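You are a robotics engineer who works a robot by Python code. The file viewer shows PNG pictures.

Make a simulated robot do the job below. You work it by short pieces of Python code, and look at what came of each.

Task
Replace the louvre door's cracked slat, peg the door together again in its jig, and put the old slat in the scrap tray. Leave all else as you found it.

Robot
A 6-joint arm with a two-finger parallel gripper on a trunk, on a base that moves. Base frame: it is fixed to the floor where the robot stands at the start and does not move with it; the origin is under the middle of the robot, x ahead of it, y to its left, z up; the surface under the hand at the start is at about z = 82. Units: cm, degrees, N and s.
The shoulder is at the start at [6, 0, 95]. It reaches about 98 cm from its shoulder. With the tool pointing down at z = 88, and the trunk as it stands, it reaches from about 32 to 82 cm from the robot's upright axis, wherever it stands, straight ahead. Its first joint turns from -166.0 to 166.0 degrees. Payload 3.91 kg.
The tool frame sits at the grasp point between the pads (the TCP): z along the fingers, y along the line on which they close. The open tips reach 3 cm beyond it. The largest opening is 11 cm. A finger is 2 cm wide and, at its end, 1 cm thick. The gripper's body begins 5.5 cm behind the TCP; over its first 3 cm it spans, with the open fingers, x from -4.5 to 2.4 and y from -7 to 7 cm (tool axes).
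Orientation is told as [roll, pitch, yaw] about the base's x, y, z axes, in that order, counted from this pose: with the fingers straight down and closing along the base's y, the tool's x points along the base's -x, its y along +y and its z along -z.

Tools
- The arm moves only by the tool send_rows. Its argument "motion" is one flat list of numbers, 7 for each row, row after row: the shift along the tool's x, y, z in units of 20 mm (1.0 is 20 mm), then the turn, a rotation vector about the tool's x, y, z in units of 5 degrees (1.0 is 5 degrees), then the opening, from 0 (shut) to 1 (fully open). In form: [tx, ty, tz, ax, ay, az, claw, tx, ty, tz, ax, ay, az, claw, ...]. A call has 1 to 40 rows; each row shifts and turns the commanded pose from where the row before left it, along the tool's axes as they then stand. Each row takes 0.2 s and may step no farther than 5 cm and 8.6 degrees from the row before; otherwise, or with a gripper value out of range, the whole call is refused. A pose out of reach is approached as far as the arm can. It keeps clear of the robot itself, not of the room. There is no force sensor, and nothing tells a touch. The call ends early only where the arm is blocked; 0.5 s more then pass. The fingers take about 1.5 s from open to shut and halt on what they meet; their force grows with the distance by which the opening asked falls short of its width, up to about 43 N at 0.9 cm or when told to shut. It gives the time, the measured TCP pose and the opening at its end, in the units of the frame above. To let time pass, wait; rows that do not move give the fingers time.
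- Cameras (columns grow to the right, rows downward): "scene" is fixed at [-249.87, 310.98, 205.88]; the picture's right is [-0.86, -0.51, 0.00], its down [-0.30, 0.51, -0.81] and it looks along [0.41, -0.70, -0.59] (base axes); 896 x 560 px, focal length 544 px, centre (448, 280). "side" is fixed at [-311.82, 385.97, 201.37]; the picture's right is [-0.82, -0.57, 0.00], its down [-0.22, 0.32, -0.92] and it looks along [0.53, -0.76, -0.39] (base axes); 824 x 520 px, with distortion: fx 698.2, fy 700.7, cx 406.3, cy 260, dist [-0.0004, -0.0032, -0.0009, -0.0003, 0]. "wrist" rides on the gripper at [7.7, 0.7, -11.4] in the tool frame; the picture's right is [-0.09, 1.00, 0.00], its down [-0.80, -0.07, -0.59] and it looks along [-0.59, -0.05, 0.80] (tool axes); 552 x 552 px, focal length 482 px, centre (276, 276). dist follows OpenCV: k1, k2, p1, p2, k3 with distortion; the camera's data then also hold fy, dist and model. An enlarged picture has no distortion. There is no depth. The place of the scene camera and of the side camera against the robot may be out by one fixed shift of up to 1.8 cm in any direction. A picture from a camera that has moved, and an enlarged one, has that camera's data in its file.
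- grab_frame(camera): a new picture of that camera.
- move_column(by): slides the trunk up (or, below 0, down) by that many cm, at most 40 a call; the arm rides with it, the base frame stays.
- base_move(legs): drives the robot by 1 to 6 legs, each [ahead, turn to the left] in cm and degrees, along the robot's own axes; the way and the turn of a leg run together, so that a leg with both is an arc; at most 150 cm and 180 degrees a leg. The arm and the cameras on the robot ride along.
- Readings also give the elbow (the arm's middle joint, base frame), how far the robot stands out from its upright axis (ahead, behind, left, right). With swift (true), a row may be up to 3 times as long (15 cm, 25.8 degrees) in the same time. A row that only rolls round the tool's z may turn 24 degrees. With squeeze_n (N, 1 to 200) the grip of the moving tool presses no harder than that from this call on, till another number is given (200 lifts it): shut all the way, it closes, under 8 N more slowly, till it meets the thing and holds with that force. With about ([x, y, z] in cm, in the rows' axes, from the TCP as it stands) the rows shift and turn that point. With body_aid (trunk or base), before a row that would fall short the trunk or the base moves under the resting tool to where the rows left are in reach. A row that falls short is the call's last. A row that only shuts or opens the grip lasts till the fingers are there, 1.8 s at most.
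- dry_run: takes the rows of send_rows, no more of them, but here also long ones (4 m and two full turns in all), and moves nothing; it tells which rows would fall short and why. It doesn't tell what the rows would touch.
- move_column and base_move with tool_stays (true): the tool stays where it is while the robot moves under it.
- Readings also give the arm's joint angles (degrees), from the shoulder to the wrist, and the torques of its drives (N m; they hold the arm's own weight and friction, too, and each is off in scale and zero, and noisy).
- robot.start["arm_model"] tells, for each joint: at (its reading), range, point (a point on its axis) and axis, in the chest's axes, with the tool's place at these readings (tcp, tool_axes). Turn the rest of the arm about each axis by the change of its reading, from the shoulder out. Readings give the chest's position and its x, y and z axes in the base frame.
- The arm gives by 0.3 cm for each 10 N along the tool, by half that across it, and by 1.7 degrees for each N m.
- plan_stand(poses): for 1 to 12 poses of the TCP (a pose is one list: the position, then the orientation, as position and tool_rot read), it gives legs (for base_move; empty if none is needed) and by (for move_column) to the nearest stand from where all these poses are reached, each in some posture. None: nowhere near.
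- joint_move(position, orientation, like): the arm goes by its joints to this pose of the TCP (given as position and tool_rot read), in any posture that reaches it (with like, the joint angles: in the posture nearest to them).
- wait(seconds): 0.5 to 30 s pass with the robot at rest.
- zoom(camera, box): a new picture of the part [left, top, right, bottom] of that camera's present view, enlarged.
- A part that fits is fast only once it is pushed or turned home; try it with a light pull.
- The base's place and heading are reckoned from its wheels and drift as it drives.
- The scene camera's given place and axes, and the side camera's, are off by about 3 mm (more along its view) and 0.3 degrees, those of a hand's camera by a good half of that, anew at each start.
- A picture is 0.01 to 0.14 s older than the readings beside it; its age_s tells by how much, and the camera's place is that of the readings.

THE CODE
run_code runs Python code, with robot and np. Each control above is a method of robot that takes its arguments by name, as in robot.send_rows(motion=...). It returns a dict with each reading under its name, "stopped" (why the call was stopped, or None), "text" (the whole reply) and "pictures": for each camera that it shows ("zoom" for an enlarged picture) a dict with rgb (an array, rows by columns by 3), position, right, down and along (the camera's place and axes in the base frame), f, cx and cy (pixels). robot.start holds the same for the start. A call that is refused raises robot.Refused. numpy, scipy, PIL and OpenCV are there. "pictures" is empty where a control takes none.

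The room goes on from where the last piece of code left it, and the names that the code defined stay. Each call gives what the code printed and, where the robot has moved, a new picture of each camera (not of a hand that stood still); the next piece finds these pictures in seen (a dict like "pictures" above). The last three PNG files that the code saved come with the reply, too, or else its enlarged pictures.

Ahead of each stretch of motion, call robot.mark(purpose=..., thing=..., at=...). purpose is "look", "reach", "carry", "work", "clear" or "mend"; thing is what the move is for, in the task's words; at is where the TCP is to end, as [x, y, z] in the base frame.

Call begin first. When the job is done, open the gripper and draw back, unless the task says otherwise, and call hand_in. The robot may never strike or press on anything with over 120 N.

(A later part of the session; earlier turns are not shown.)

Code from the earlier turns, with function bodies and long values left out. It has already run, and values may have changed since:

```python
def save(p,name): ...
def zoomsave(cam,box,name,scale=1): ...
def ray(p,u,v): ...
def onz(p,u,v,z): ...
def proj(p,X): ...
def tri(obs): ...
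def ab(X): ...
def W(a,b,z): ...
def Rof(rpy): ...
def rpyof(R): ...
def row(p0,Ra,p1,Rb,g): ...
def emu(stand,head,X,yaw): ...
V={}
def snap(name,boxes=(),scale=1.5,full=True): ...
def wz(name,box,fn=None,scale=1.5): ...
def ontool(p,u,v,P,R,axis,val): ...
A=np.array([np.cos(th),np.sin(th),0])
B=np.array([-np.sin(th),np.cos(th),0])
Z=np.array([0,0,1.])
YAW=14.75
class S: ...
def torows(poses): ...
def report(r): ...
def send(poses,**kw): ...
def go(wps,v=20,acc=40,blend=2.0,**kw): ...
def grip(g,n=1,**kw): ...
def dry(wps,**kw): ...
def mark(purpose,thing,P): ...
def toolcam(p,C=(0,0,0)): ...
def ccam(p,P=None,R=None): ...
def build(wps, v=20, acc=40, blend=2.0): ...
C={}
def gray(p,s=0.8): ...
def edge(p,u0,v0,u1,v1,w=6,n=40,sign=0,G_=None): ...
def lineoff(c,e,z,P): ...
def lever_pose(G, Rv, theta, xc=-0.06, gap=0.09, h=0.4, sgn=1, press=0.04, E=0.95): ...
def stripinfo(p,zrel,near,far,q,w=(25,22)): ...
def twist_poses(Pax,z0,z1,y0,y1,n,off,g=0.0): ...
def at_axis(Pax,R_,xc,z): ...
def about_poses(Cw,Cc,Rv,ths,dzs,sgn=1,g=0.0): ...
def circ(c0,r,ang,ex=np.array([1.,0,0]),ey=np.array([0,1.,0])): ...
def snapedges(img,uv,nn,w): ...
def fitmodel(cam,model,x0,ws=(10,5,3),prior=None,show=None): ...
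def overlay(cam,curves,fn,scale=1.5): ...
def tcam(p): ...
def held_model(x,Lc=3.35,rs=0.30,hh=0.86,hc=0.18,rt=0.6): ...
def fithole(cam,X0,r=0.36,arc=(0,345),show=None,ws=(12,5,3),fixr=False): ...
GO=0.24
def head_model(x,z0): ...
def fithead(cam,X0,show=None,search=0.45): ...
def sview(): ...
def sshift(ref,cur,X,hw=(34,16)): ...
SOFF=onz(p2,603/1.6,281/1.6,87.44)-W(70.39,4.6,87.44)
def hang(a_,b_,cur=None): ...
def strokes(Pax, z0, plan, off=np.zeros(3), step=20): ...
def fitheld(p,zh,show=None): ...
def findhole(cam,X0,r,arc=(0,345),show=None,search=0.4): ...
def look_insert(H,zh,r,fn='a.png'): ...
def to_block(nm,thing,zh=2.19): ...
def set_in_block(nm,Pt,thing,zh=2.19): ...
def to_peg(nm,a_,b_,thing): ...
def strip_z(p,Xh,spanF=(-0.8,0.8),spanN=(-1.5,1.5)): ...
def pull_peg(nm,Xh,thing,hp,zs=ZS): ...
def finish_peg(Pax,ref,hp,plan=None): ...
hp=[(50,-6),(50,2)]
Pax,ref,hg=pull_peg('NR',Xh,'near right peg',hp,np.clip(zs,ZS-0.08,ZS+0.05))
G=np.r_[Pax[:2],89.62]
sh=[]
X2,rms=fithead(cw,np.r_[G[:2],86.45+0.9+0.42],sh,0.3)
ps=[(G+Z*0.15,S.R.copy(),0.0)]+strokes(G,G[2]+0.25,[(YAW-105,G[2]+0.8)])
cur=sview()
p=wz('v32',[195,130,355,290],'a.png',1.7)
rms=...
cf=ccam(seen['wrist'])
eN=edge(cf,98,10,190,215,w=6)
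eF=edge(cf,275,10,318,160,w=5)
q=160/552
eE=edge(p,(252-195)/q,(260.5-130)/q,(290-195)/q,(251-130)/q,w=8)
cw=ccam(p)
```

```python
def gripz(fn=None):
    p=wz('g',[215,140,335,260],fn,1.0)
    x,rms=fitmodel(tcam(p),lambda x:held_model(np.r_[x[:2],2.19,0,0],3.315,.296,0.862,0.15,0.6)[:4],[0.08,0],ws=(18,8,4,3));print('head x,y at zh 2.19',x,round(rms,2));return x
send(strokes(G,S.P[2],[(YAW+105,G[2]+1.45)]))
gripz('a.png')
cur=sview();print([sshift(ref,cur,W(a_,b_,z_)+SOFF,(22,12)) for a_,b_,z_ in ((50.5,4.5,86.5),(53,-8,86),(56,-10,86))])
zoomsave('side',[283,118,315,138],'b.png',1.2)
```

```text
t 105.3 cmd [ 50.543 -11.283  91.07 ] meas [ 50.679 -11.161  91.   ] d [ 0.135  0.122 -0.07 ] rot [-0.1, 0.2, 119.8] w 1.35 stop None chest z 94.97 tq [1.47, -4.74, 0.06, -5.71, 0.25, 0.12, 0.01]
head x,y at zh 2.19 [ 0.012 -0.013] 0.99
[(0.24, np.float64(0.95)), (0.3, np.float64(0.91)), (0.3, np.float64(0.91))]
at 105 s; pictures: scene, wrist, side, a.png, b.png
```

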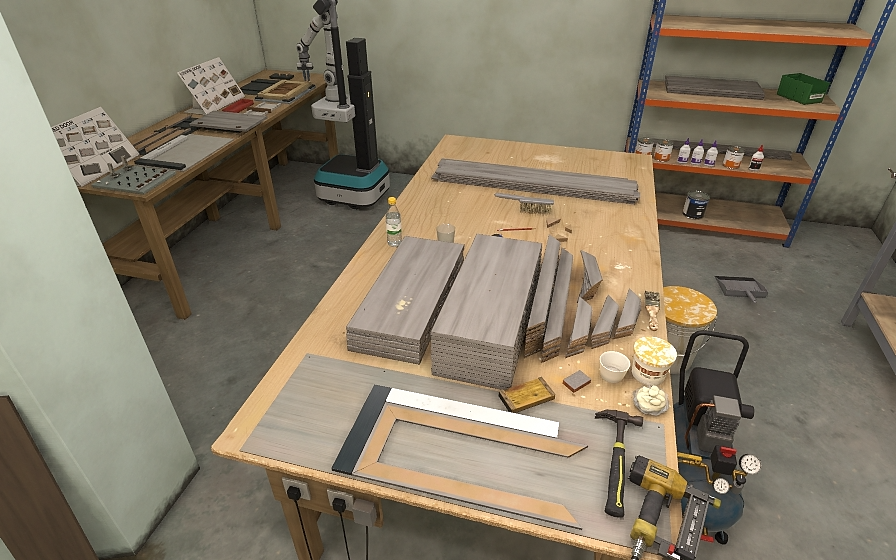

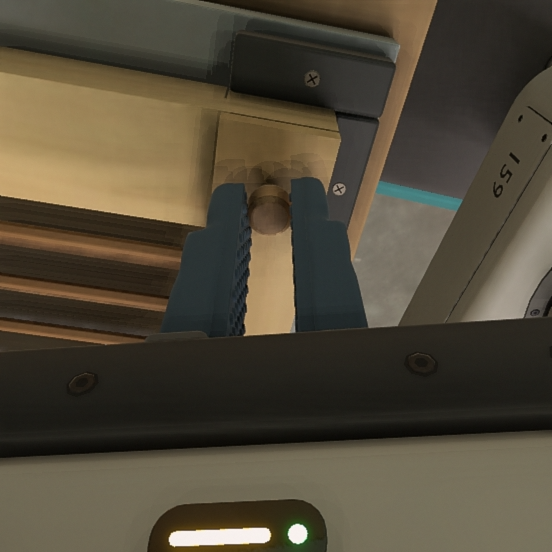

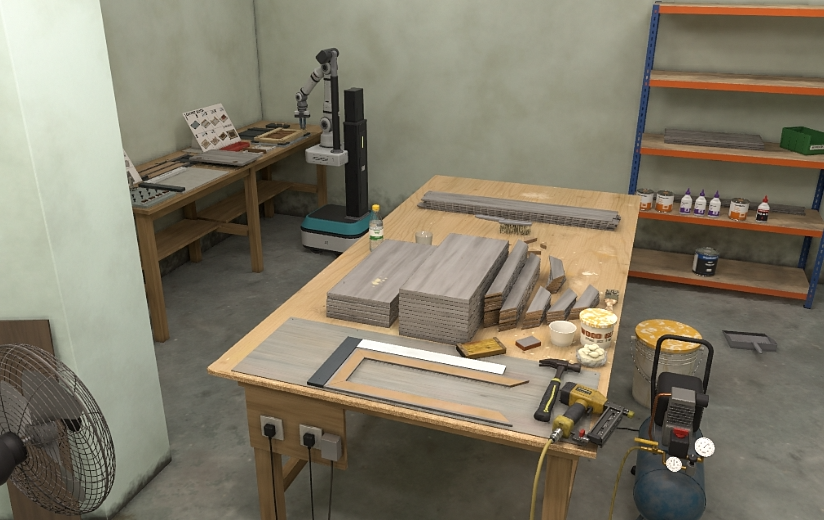

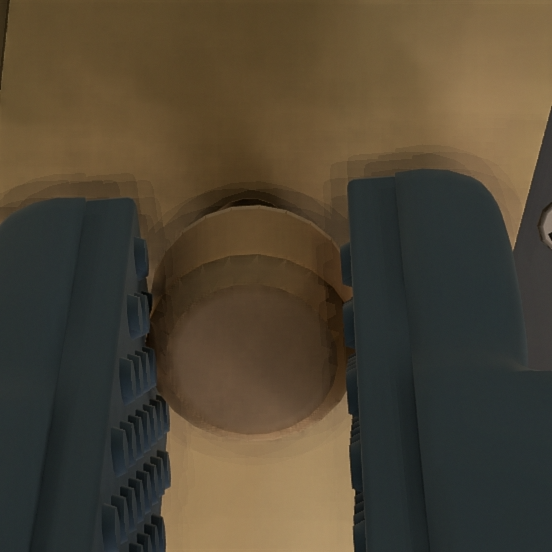

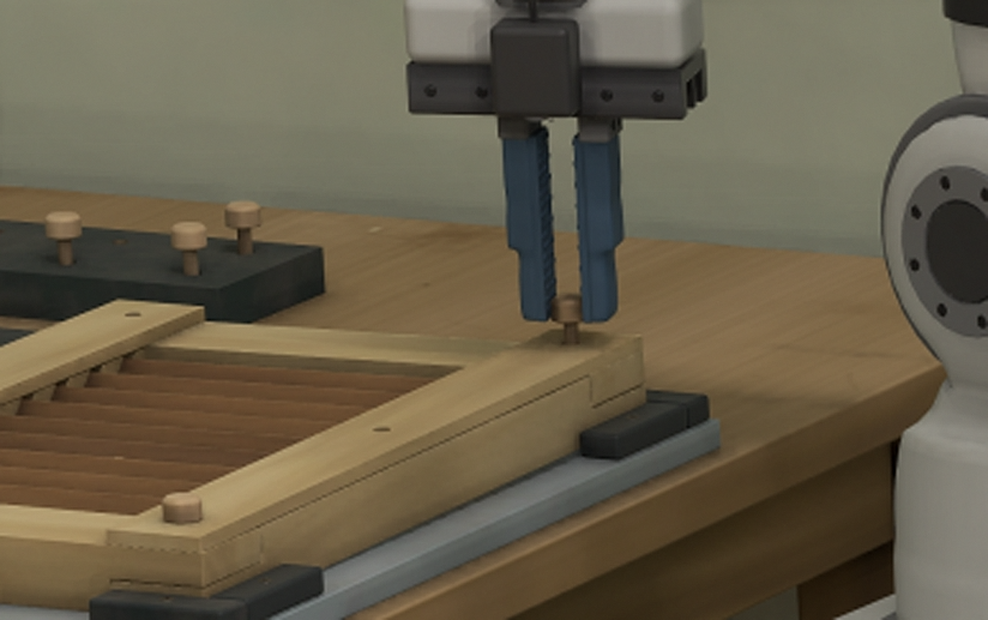

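```python
send(strokes(G,S.P[2],[(YAW-105,G[2]+1.8)]))
gripz()
cur=sview();print([sshift(ref,cur,W(a_,b_,z_)+SOFF,(22,12)) for a_,b_,z_ in ((50.5,4.5,86.5),(53,-8,86),(56,-10,86))])
zoomsave('side',[283,118,315,138],'b.png',1.2)
```

```text
t 108.1 cmd [ 50.543 -11.283  91.42 ] meas [ 50.776 -11.104  91.4  ] d [ 0.233  0.179 -0.02 ] rot [0.2, -0.2, -90.3] w 1.35 stop None chest z 94.97 tq [0.8, -4.42, 0.02, -4.03, 0.64, 0.34, -0.04]
head x,y at zh 2.19 [ 0.014 -0.013] 0.96
[(0.0, np.float64(0.97)), (-0.02, np.float64(0.88)), (0.02, np.float64(0.94))]
at 108 s; pictures: scene, wrist, side, b.png
```

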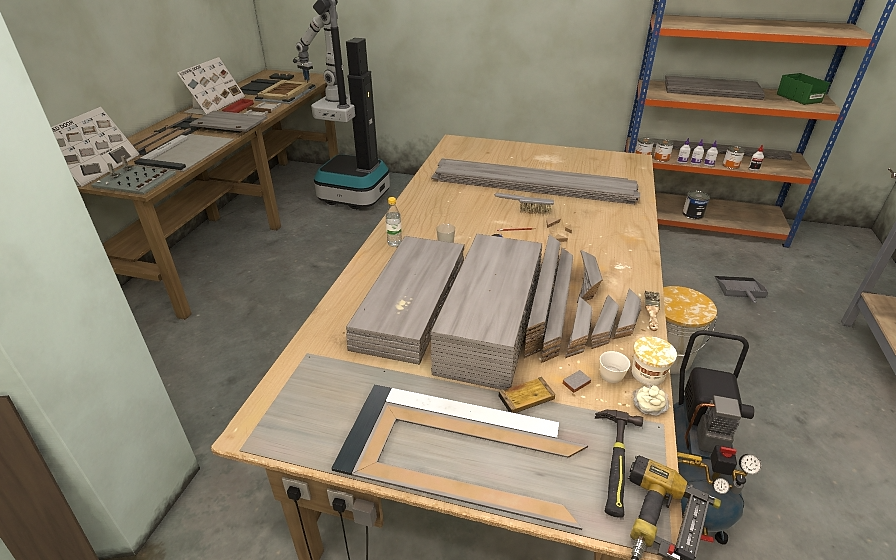

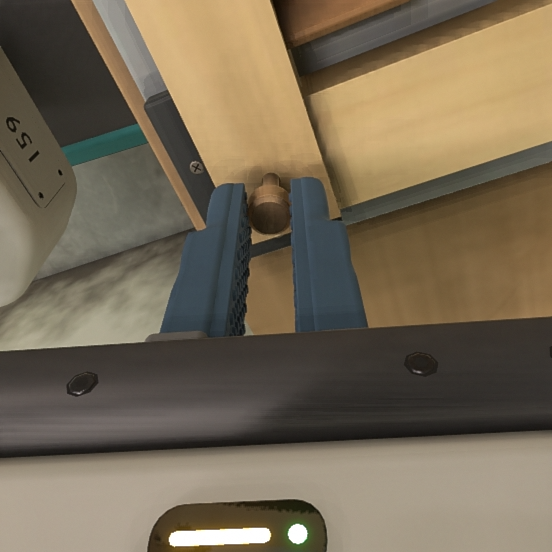

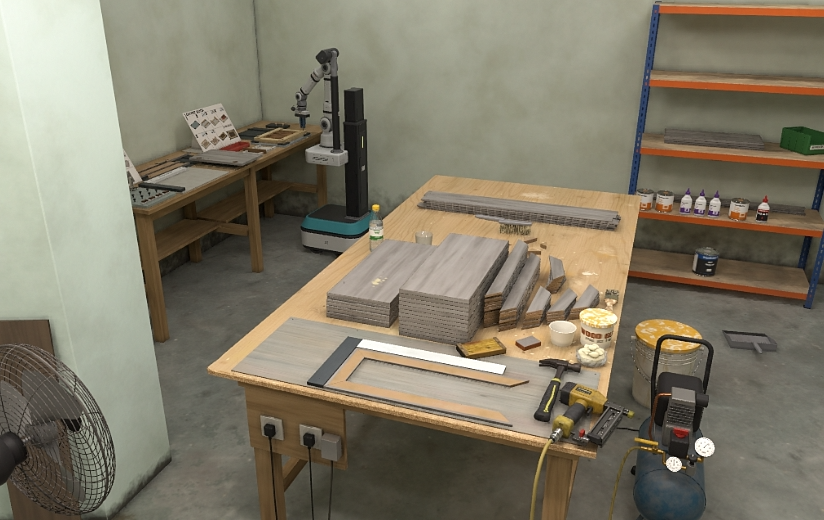

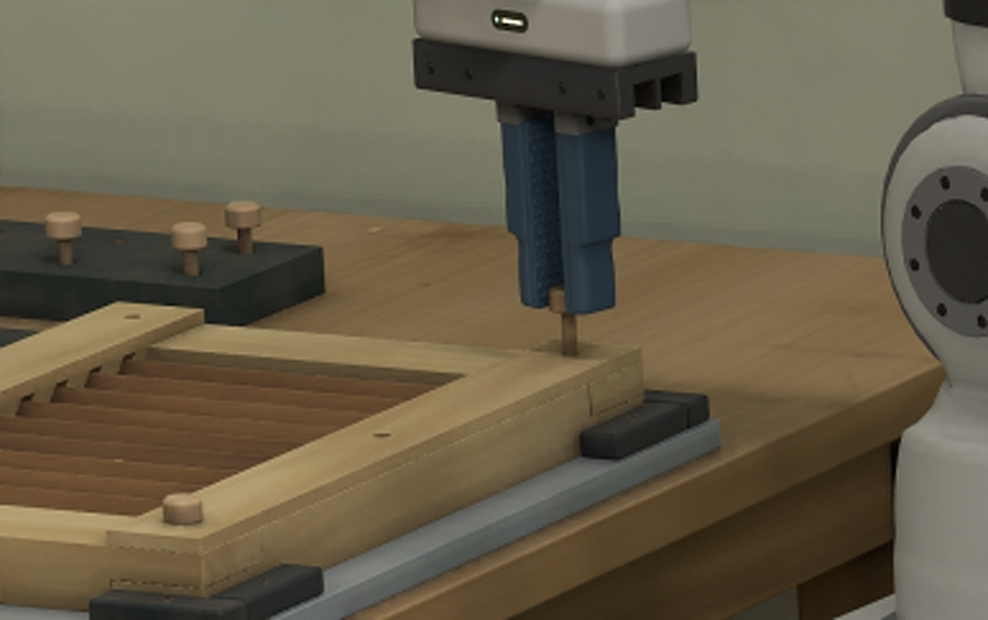

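```python
send(strokes(G,S.P[2],[(YAW,G[2]+2.65)]))
cur=sview();hg=[sshift(ref,cur,W(a_,b_,z_)+SOFF,(22,12)) for a_,b_,z_ in ((50.5,4.5,86.5),(53,-8,86),(56,-10,86))];print(hg)
wz('v33',[180,90,364,274],'b.png',1.3)
if max(h[0] for h in hg)<0.1:
    Hh,Pt=to_block('R1','near right peg')
    print(V['li']['position']-S.R@np.array([7.6,0.7,-11.28])-S.P)
```

```text
t 110.0 cmd [ 50.543 -11.283  92.27 ] meas [ 50.786 -11.261  92.2  ] d [ 0.243  0.022 -0.07 ] rot [0.1, 0.2, 14.7] w 1.35 stop None chest z 94.97 tq [0.95, -3.99, 0.0, -5.29, 0.13, 0.07, 0.03]
[(0.0, np.float64(0.98)), (-0.02, np.float64(0.96)), (-0.02, np.float64(0.97))]
t 113.9 cmd [ 84.33 -34.1   90.89] meas [ 84.496 -33.931  90.83 ] d [ 0.166  0.169 -0.06 ] rot [0.1, 0.2, 14.8] w 1.35 stop None chest z 94.97 tq [1.37, -20.52, -0.07, -6.35, 0.19, -0.01, 0.02]
held [ 0.015 -0.016  0.014  0.007] tip [0.065 0.009 0.   ] 0.27 hole [ 84.359 -34.226  84.   ] 0.5 corr [ 0.094 -0.135]
[0.185 0.134 0.13 ]
at 114 s; pictures: scene, wrist, side, b.png, a.png
```

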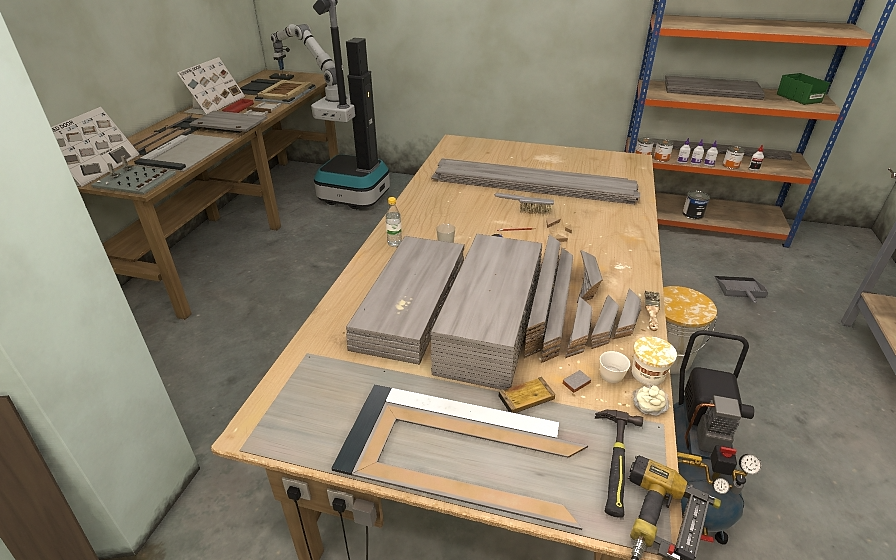

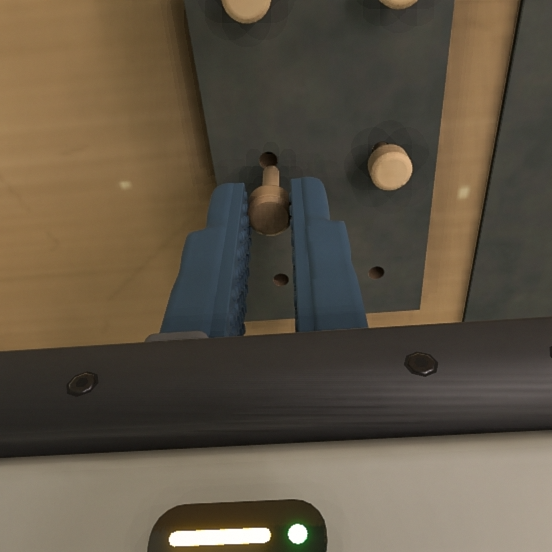

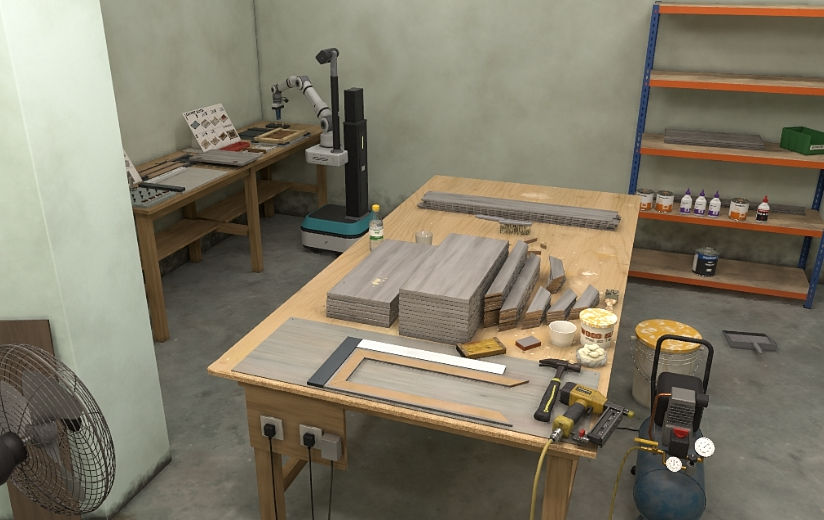

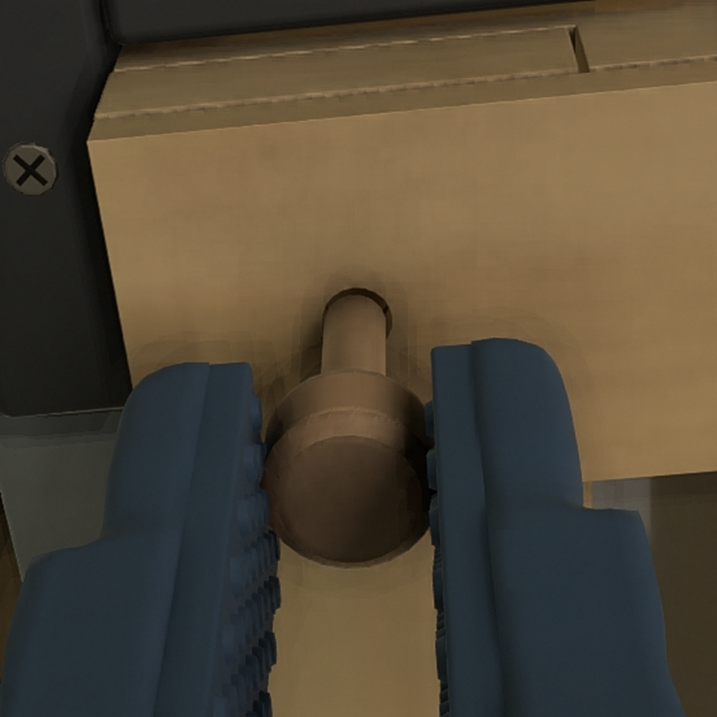

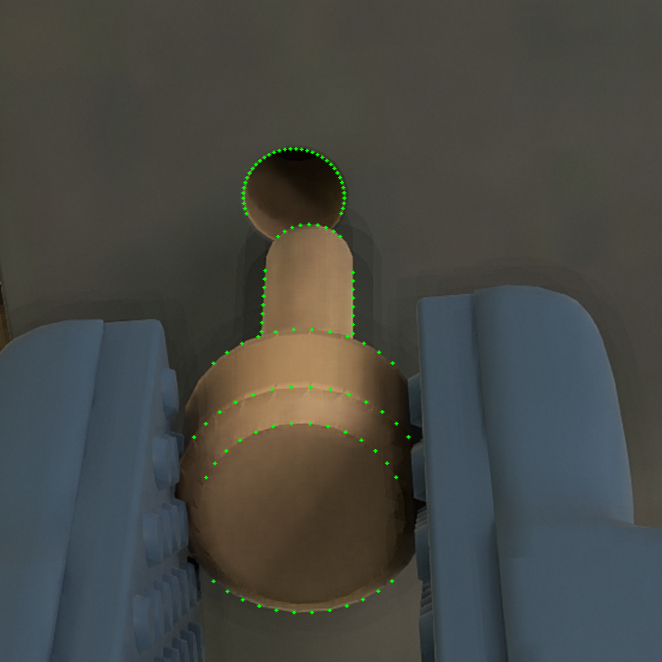

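```python
ok=set_in_block('R1',Pt+0.05*B,'near right peg');print(ok)
assert ok
mark('clear','peg in the block',S.P+[0,0,3])
grip(GO)
mark('reach','far cover strip',W(67.2,-11.3,89.17))
go([dict(P=np.r_[S.P[:2],91.5],v=15,blend=0.5),dict(P=np.r_[S.P[:2],93.2],g=0.0,blend=1.5),dict(P=W(66.2,-11.3,92.5),blend=2.5),dict(P=W(66.2,-11.3,89.17),v=7,blend=0.5),dict(P=W(67.1,-11.3,89.17),v=4)],v=22,acc=25)
V['f34']=robot.grab_frame(camera='wrist')['pictures']['wrist'];C['f34']=ccam(V['f34'])
zoomsave('side',[262,118,302,143],'b.png',1.2)
wz('v34',[180,110,364,294],'a.png',1.3)
```

```text
t 115.3 cmd [ 84.424 -34.185  88.54 ] meas [ 84.542 -33.871  88.53 ] d [ 0.119  0.314 -0.01 ] rot [-0.1, 0.3, 14.8] w 1.35 stop None chest z 94.98 tq [0.11, -21.2, -0.03, -5.32, 0.68, 0.2, 0.05]
head after [ 0.021 -0.016] 0.7809622793704734
True
t 115.8 cmd [ 84.424 -34.185  88.54 ] meas [ 84.535 -33.859  88.49 ] d [ 0.112  0.326 -0.05 ] rot [0.0, -0.3, 14.8] w 2.65 stop None chest z 94.97 tq [1.62, -21.3, -0.05, -6.33, 0.31, 0.16, -0.01]
t 119.3 cmd [ 67.1  -11.3   89.17] meas [ 67.35  -11.114  89.23 ] d [0.25  0.186 0.06 ] rot [0.0, -0.3, 14.8] w 0.0 stop None chest z 94.98 tq [1.25, -11.82, 0.02, -4.99, 0.26, 0.15, -0.03]
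at 119 s; pictures: scene, wrist, side, b.png, a.png
```

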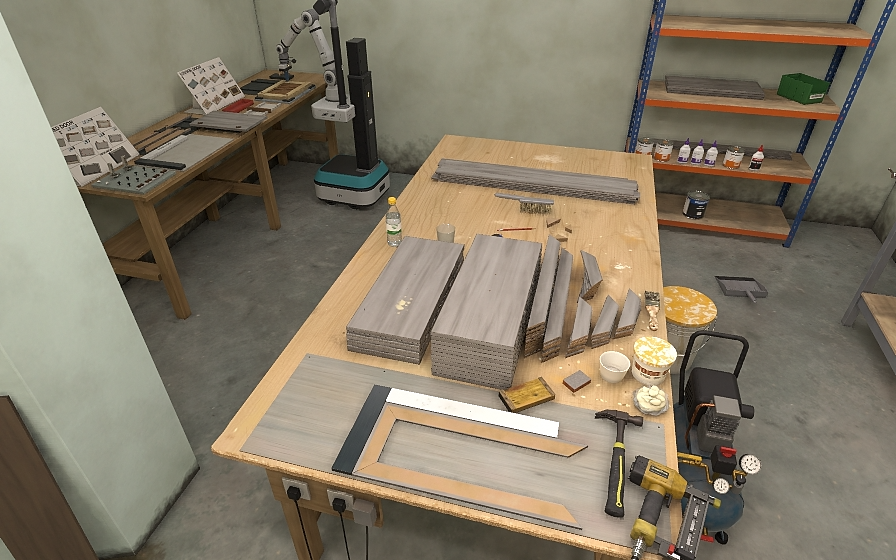

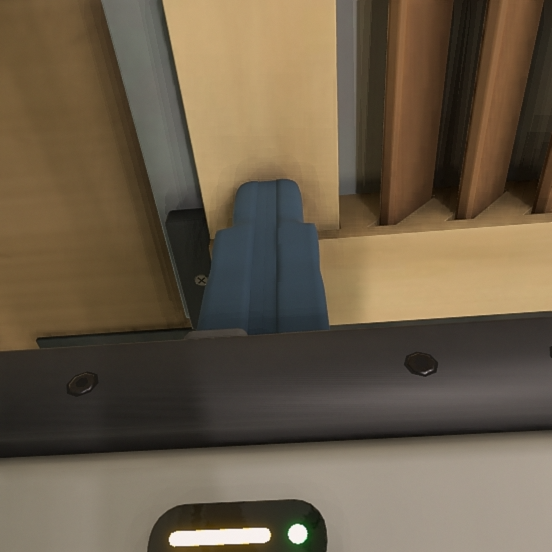

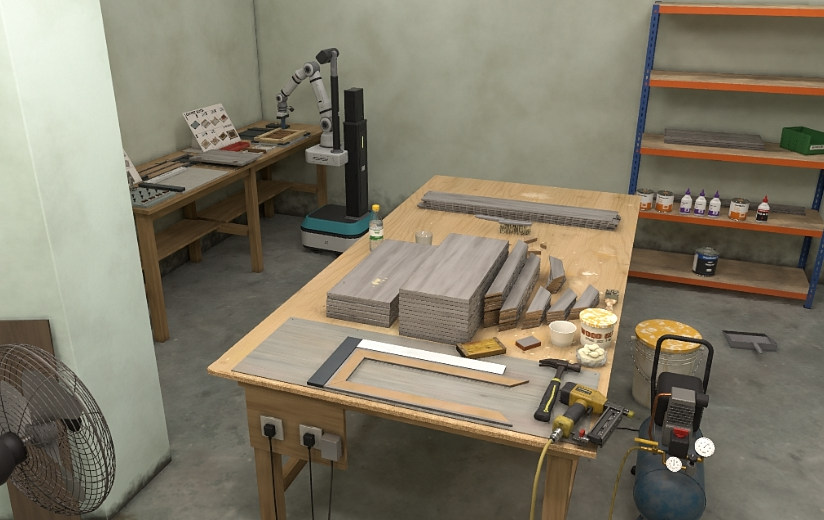

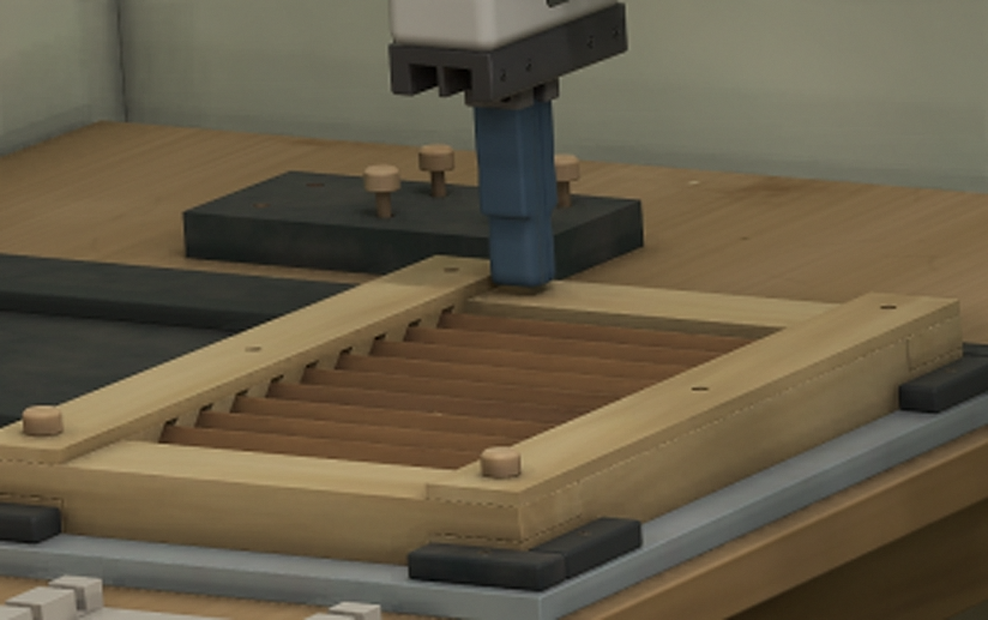

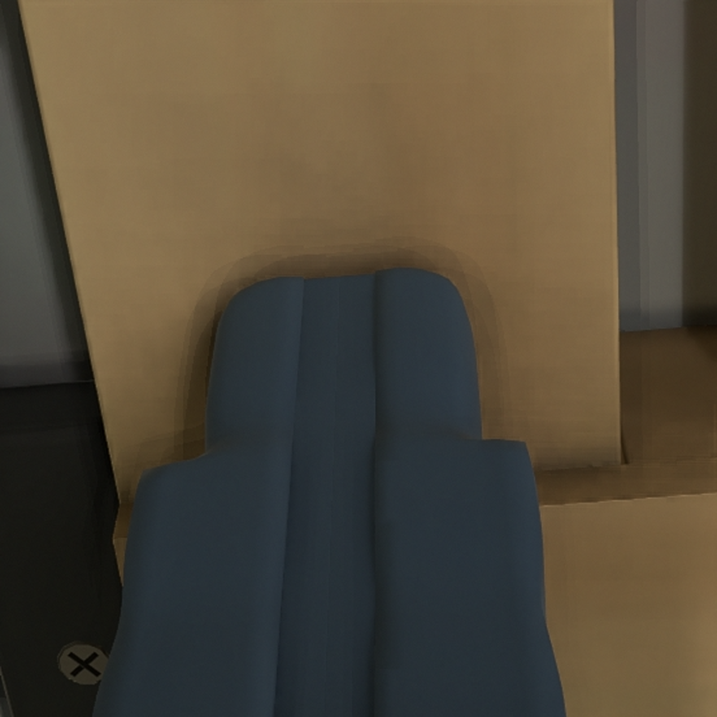

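```python
SREF2=sview()
mark('work','far cover strip',W(71.4,-11.3,89.1))
go([dict(P=W(67.4,-11.3,89.1),v=2),dict(P=W(68.5,-11.3,89.1),v=2)],blend=0.2)
zoomsave('side',[255,118,310,152],'b.png',1.4)
```

```text
t 120.5 cmd [ 68.5 -11.3  89.1] meas [ 68.648 -11.249  89.04 ] d [ 0.148  0.051 -0.06 ] rot [0.1, -0.2, 14.8] w 0.0 stop None chest z 94.97 tq [0.92, -13.09, 0.0, -5.12, 0.28, 0.16, 0.06]
at 121 s; pictures: scene, wrist, side, b.png
```

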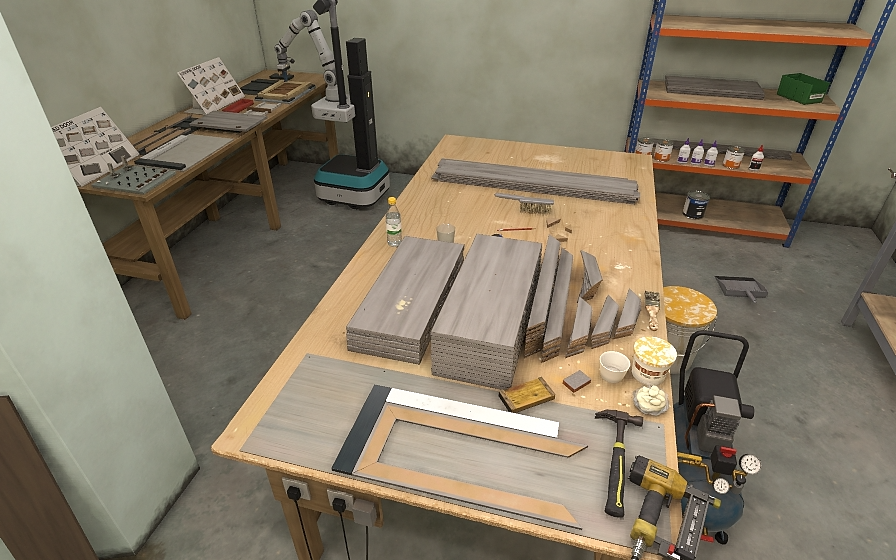

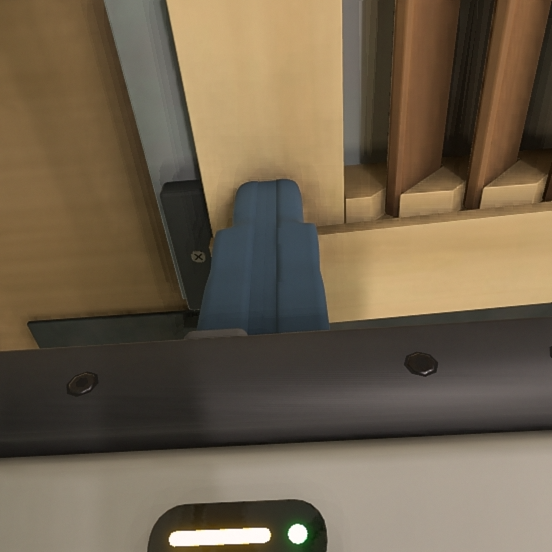

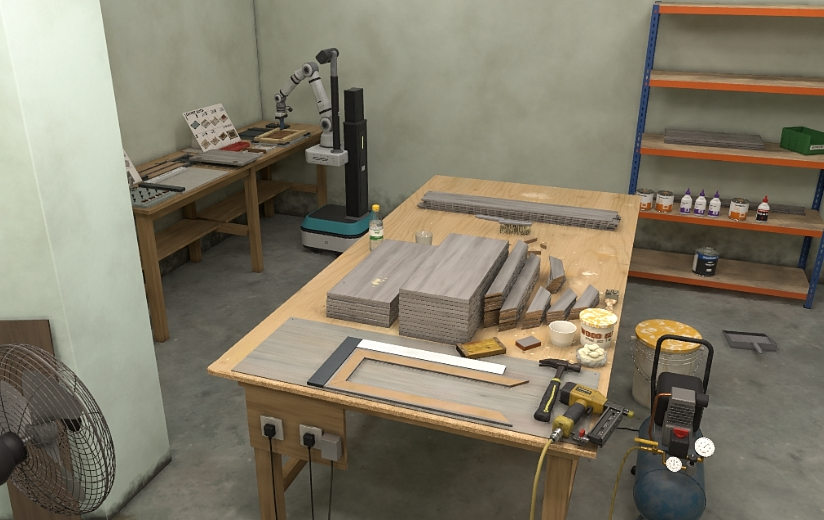

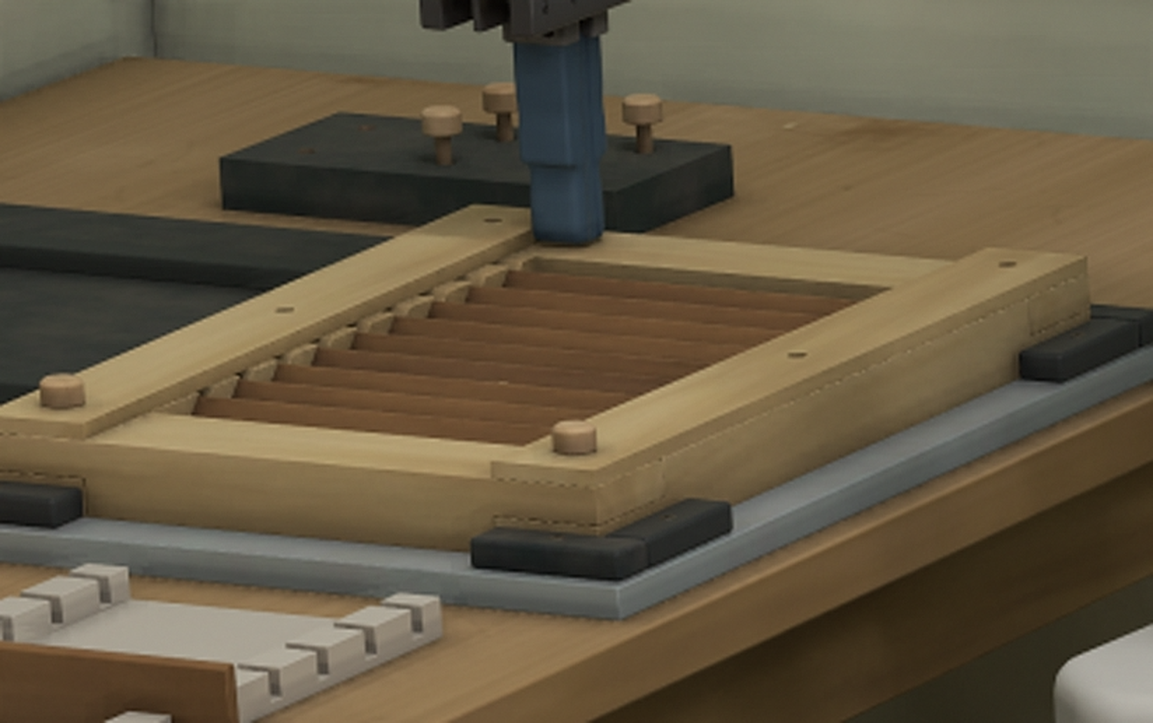

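```python
go([dict(P=W(71.4,-11.3,89.1),v=4)])
V['f35']=robot.grab_frame(camera='wrist')['pictures']['wrist'];C['f35']=ccam(V['f35'])
wz('v35',[330,60,514,244],'a.png',1.8);C['v35']=ccam(V['v35'])
mark('reach','near cover strip',W(53.8,-11.3,89.12))
go([dict(P=W(69.5,-11.3,89.55),v=10,blend=1),dict(P=W(56.5,-11.3,89.55),v=16,blend=1),dict(P=W(54.2,-11.3,89.12),v=6)],acc=25)
zoomsave('side',[262,118,317,152],'b.png',1.4)
```

```text
t 121.8 cmd [ 71.4 -11.3  89.1] meas [ 71.702 -11.277  89.1  ] d [0.302 0.023 0.   ] rot [0.0, -0.3, 14.8] w 0.0 stop None chest z 94.97 tq [1.38, -14.07, -0.2, -4.83, 0.26, -0.02, -0.02]
t 124.3 cmd [ 54.2  -11.3   89.12] meas [ 54.343 -11.184  89.11 ] d [ 0.143  0.116 -0.01 ] rot [0.0, -0.3, 14.8] w 0.0 stop None chest z 94.97 tq [1.07, -6.37, 0.05, -4.91, 0.15, 0.13, 0.02]
at 124 s; pictures: scene, wrist, side, a.png, b.png
```

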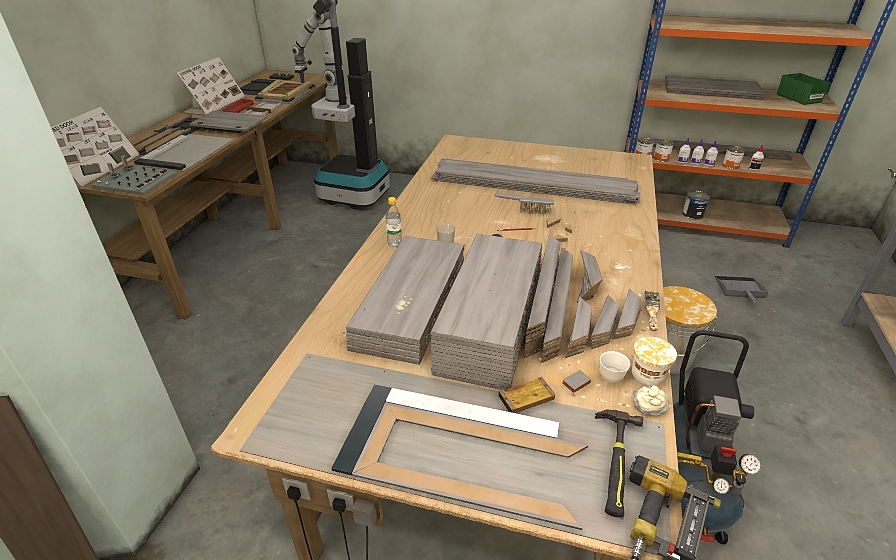

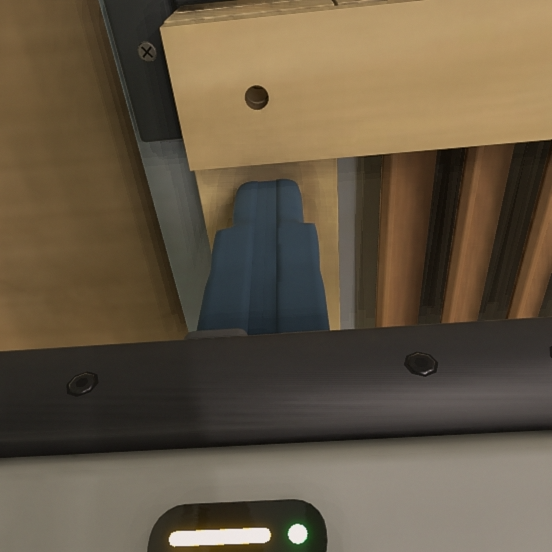

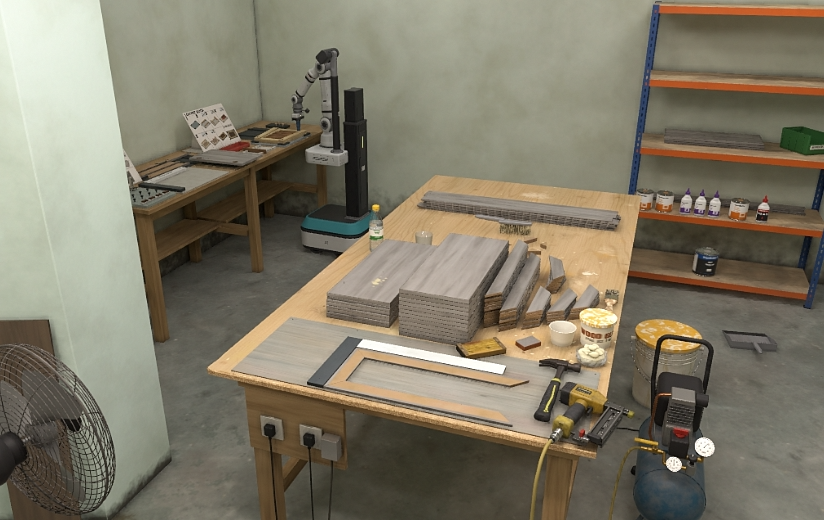

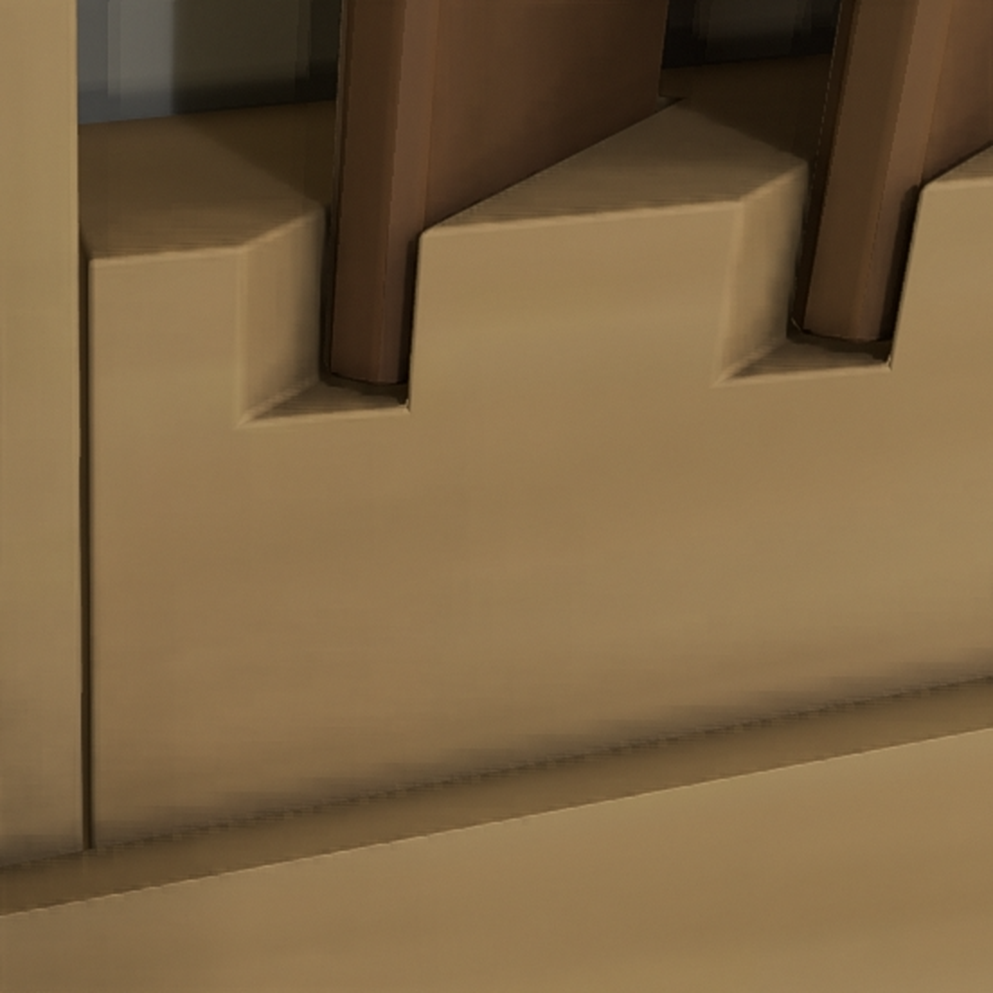

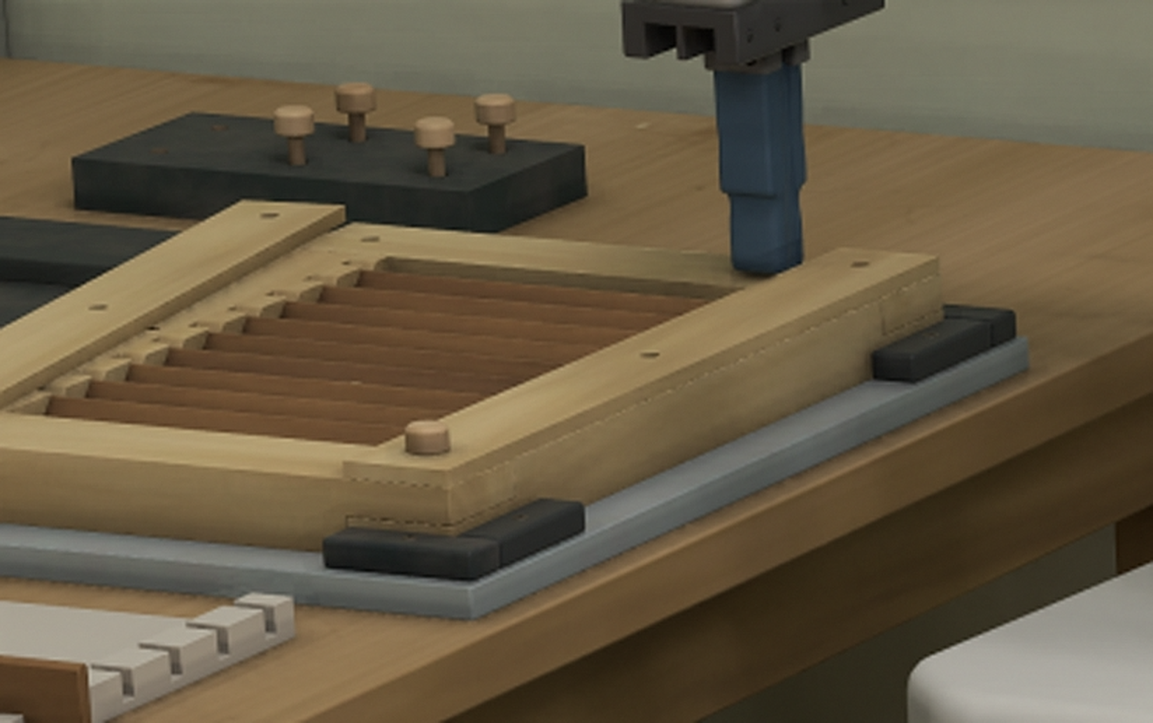

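```python
wz('v36',[200,40,315,155],'c.png',1.2);C['v36']=ccam(V['v36'])
wp=[dict(P=W(53.5,-11.3,89.1),v=3),dict(P=W(49.6,-11.3,89.1),v=4)]
dry(wp,blend=0.2)
mark('work','near cover strip',wp[-1]['P'])
go(wp,blend=0.2)
V['f37']=robot.grab_frame(camera='wrist')['pictures']['wrist'];C['f37']=ccam(V['f37'])
c=C['v35'];q=1.8;ZT=85.94
for n,uv in dict(shoulder=(90,262),m1a=(243,250),m1b=(422,233),m1c=(238,428),m1d=(409,409),m2a=(742,203),m2b=(921,186),m2c=(714,386),m2d=(891,368)).items(): print(n,ab(onz(c,uv[0]/q,uv[1]/q,ZT)))
def ona(c,u,v,a_):
    o,d=ray(c,u,v);return ab(o+d*(a_-o@A)/(d@A))
aF=ab(onz(c,422/q,233/q,ZT))[0]
for n,uv in dict(slotlow=(682,100),slatlow=(657,112),slatbot=(658,97),ramp=(325,207),slat_top1=(336,215),slat_top2=(392,235),floor=(80,125)).items(): print(n,ona(c,uv[0]/q,uv[1]/q,aF))
for n,uv in dict(e1=(333,372),e2=(378,383),e3=(400,380)).items(): print(n,[ab(onz(c,uv[0]/q,uv[1]/q,z)) for z in (85.5,85.8)])
```

```text
7 rows every row is in reach
t 126.0 cmd [ 49.6 -11.3  89.1] meas [ 49.648 -11.148  88.9  ] d [ 0.048  0.152 -0.2  ] rot [0.0, -0.4, 14.8] w 0.0 stop None chest z 94.97 tq [1.05, -3.87, -0.02, -4.67, 0.15, 0.05, 0.03]
shoulder [68.431 -8.749 85.94 ]
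m1a [68.44  -7.916 85.94 ]
m1b [68.434 -6.947 85.94 ]
m1c [69.445 -7.91  85.94 ]
m1d [69.419 -6.948 85.94 ]
m2a [68.426 -5.234 85.94 ]
m2b [68.42  -4.286 85.94 ]
m2c [69.437 -5.243 85.94 ]
m2d [69.42  -4.267 85.94 ]
slotlow [68.434 -4.951 83.909]
slatlow [68.434 -5.157 84.107]
slatbot [68.434 -5.062 83.802]
ramp [68.434 -7.358 85.342]
slat_top1 [68.434 -7.327 85.501]
slat_top2 [68.434 -7.107 85.929]
floor [68.434 -8.497 83.266]
e1 [array([69.331, -7.296, 85.5  ]), array([69.219, -7.359, 85.8  ])]
e2 [array([69.42 , -7.032, 85.5  ]), array([69.305, -7.1  , 85.8  ])]
e3 [array([69.413, -6.906, 85.5  ]), array([69.299, -6.977, 85.8  ])]
at 126 s; pictures: scene, wrist, side, c.png
```

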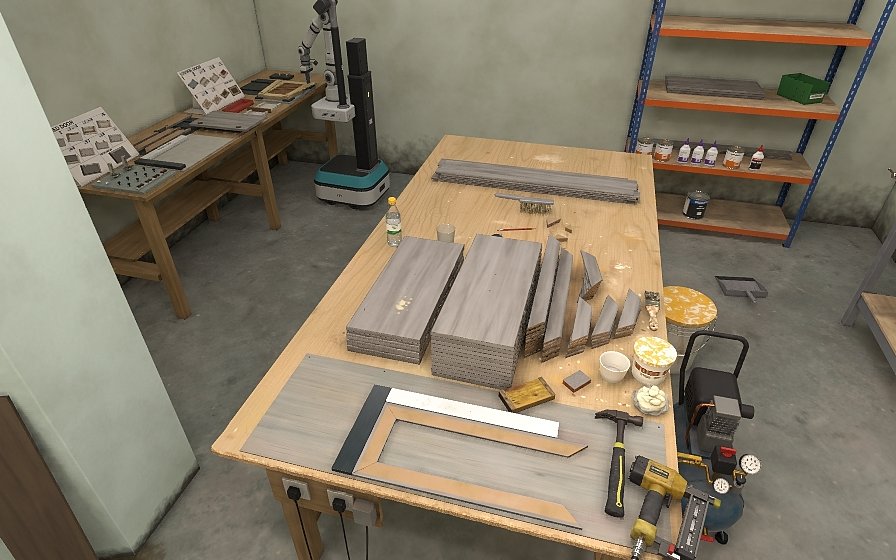

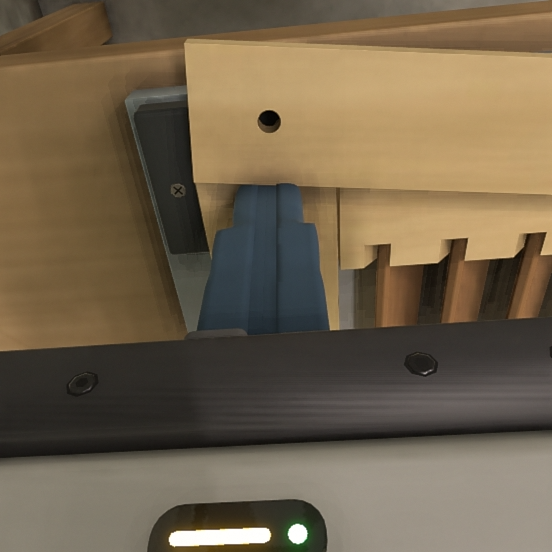

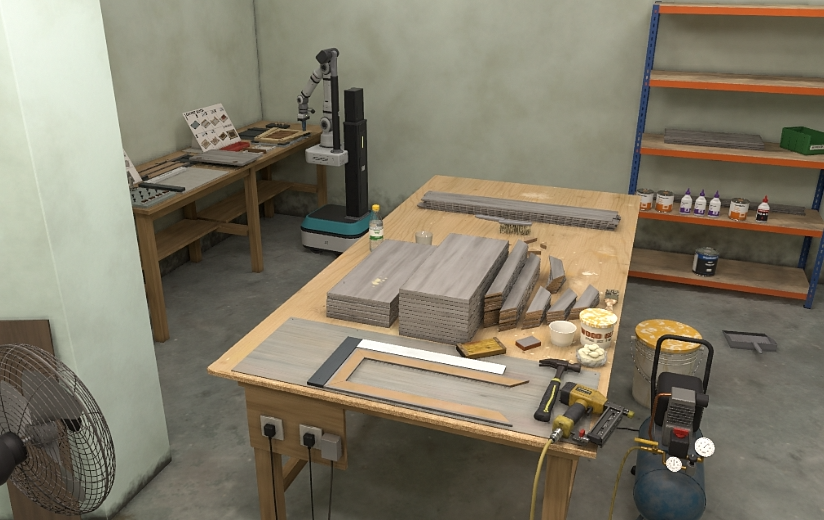

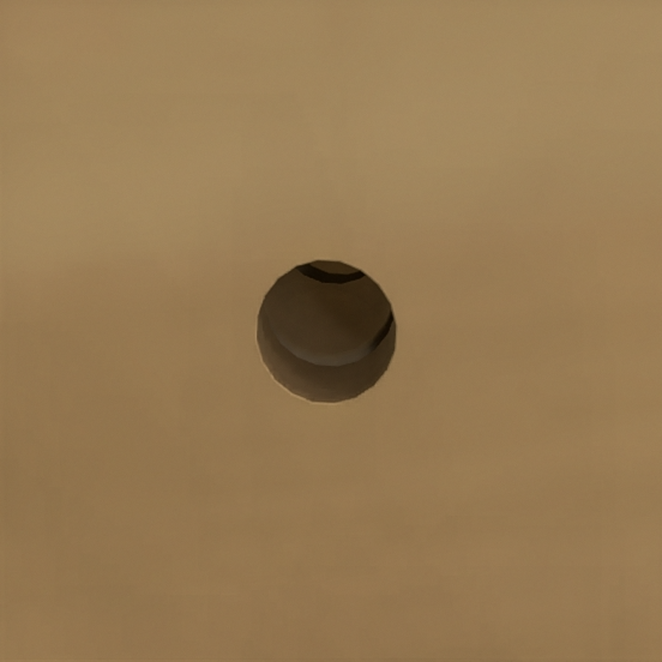

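```python
wz('v37',[330,185,514,369],'a.png',1.6);C['v37']=ccam(V['v37'])
pf=wz('v37b',[205,160,335,290],'b.png',1.6)
ct=tcam(V['v34']);q=1.3
def onx(c,u,v,x):
    o,d=ray(c,u,v);return o+d*(x-o[0])/d[0]
for n,uv in dict(l1=(207,445),r1=(481,430),l2=(140,470),r2=(527,441),l0=(222,320),r0=(468,310),tip=(340,277)).items(): print(n,onx(ct,uv[0]/q,uv[1]/q,0.95))
pz=zoomsave('side',[275,108,320,136],'c.png',1.5)
print(pz['f'],np.linalg.norm(S.P-pz['position']))
```

```text
l1 [ 0.95  -0.93   0.388]
r1 [0.95  1.024 0.301]
l2 [ 0.95  -1.386  0.111]
r2 [0.95  1.335 0.1  ]
l0 [ 0.95  -0.951  2.353]
r0 [0.95  1.009 2.18 ]
tip [ 0.95  -0.013  2.964]
10934.8 540.1706374046632
at 126 s; pictures: a.png, b.png, c.png
```

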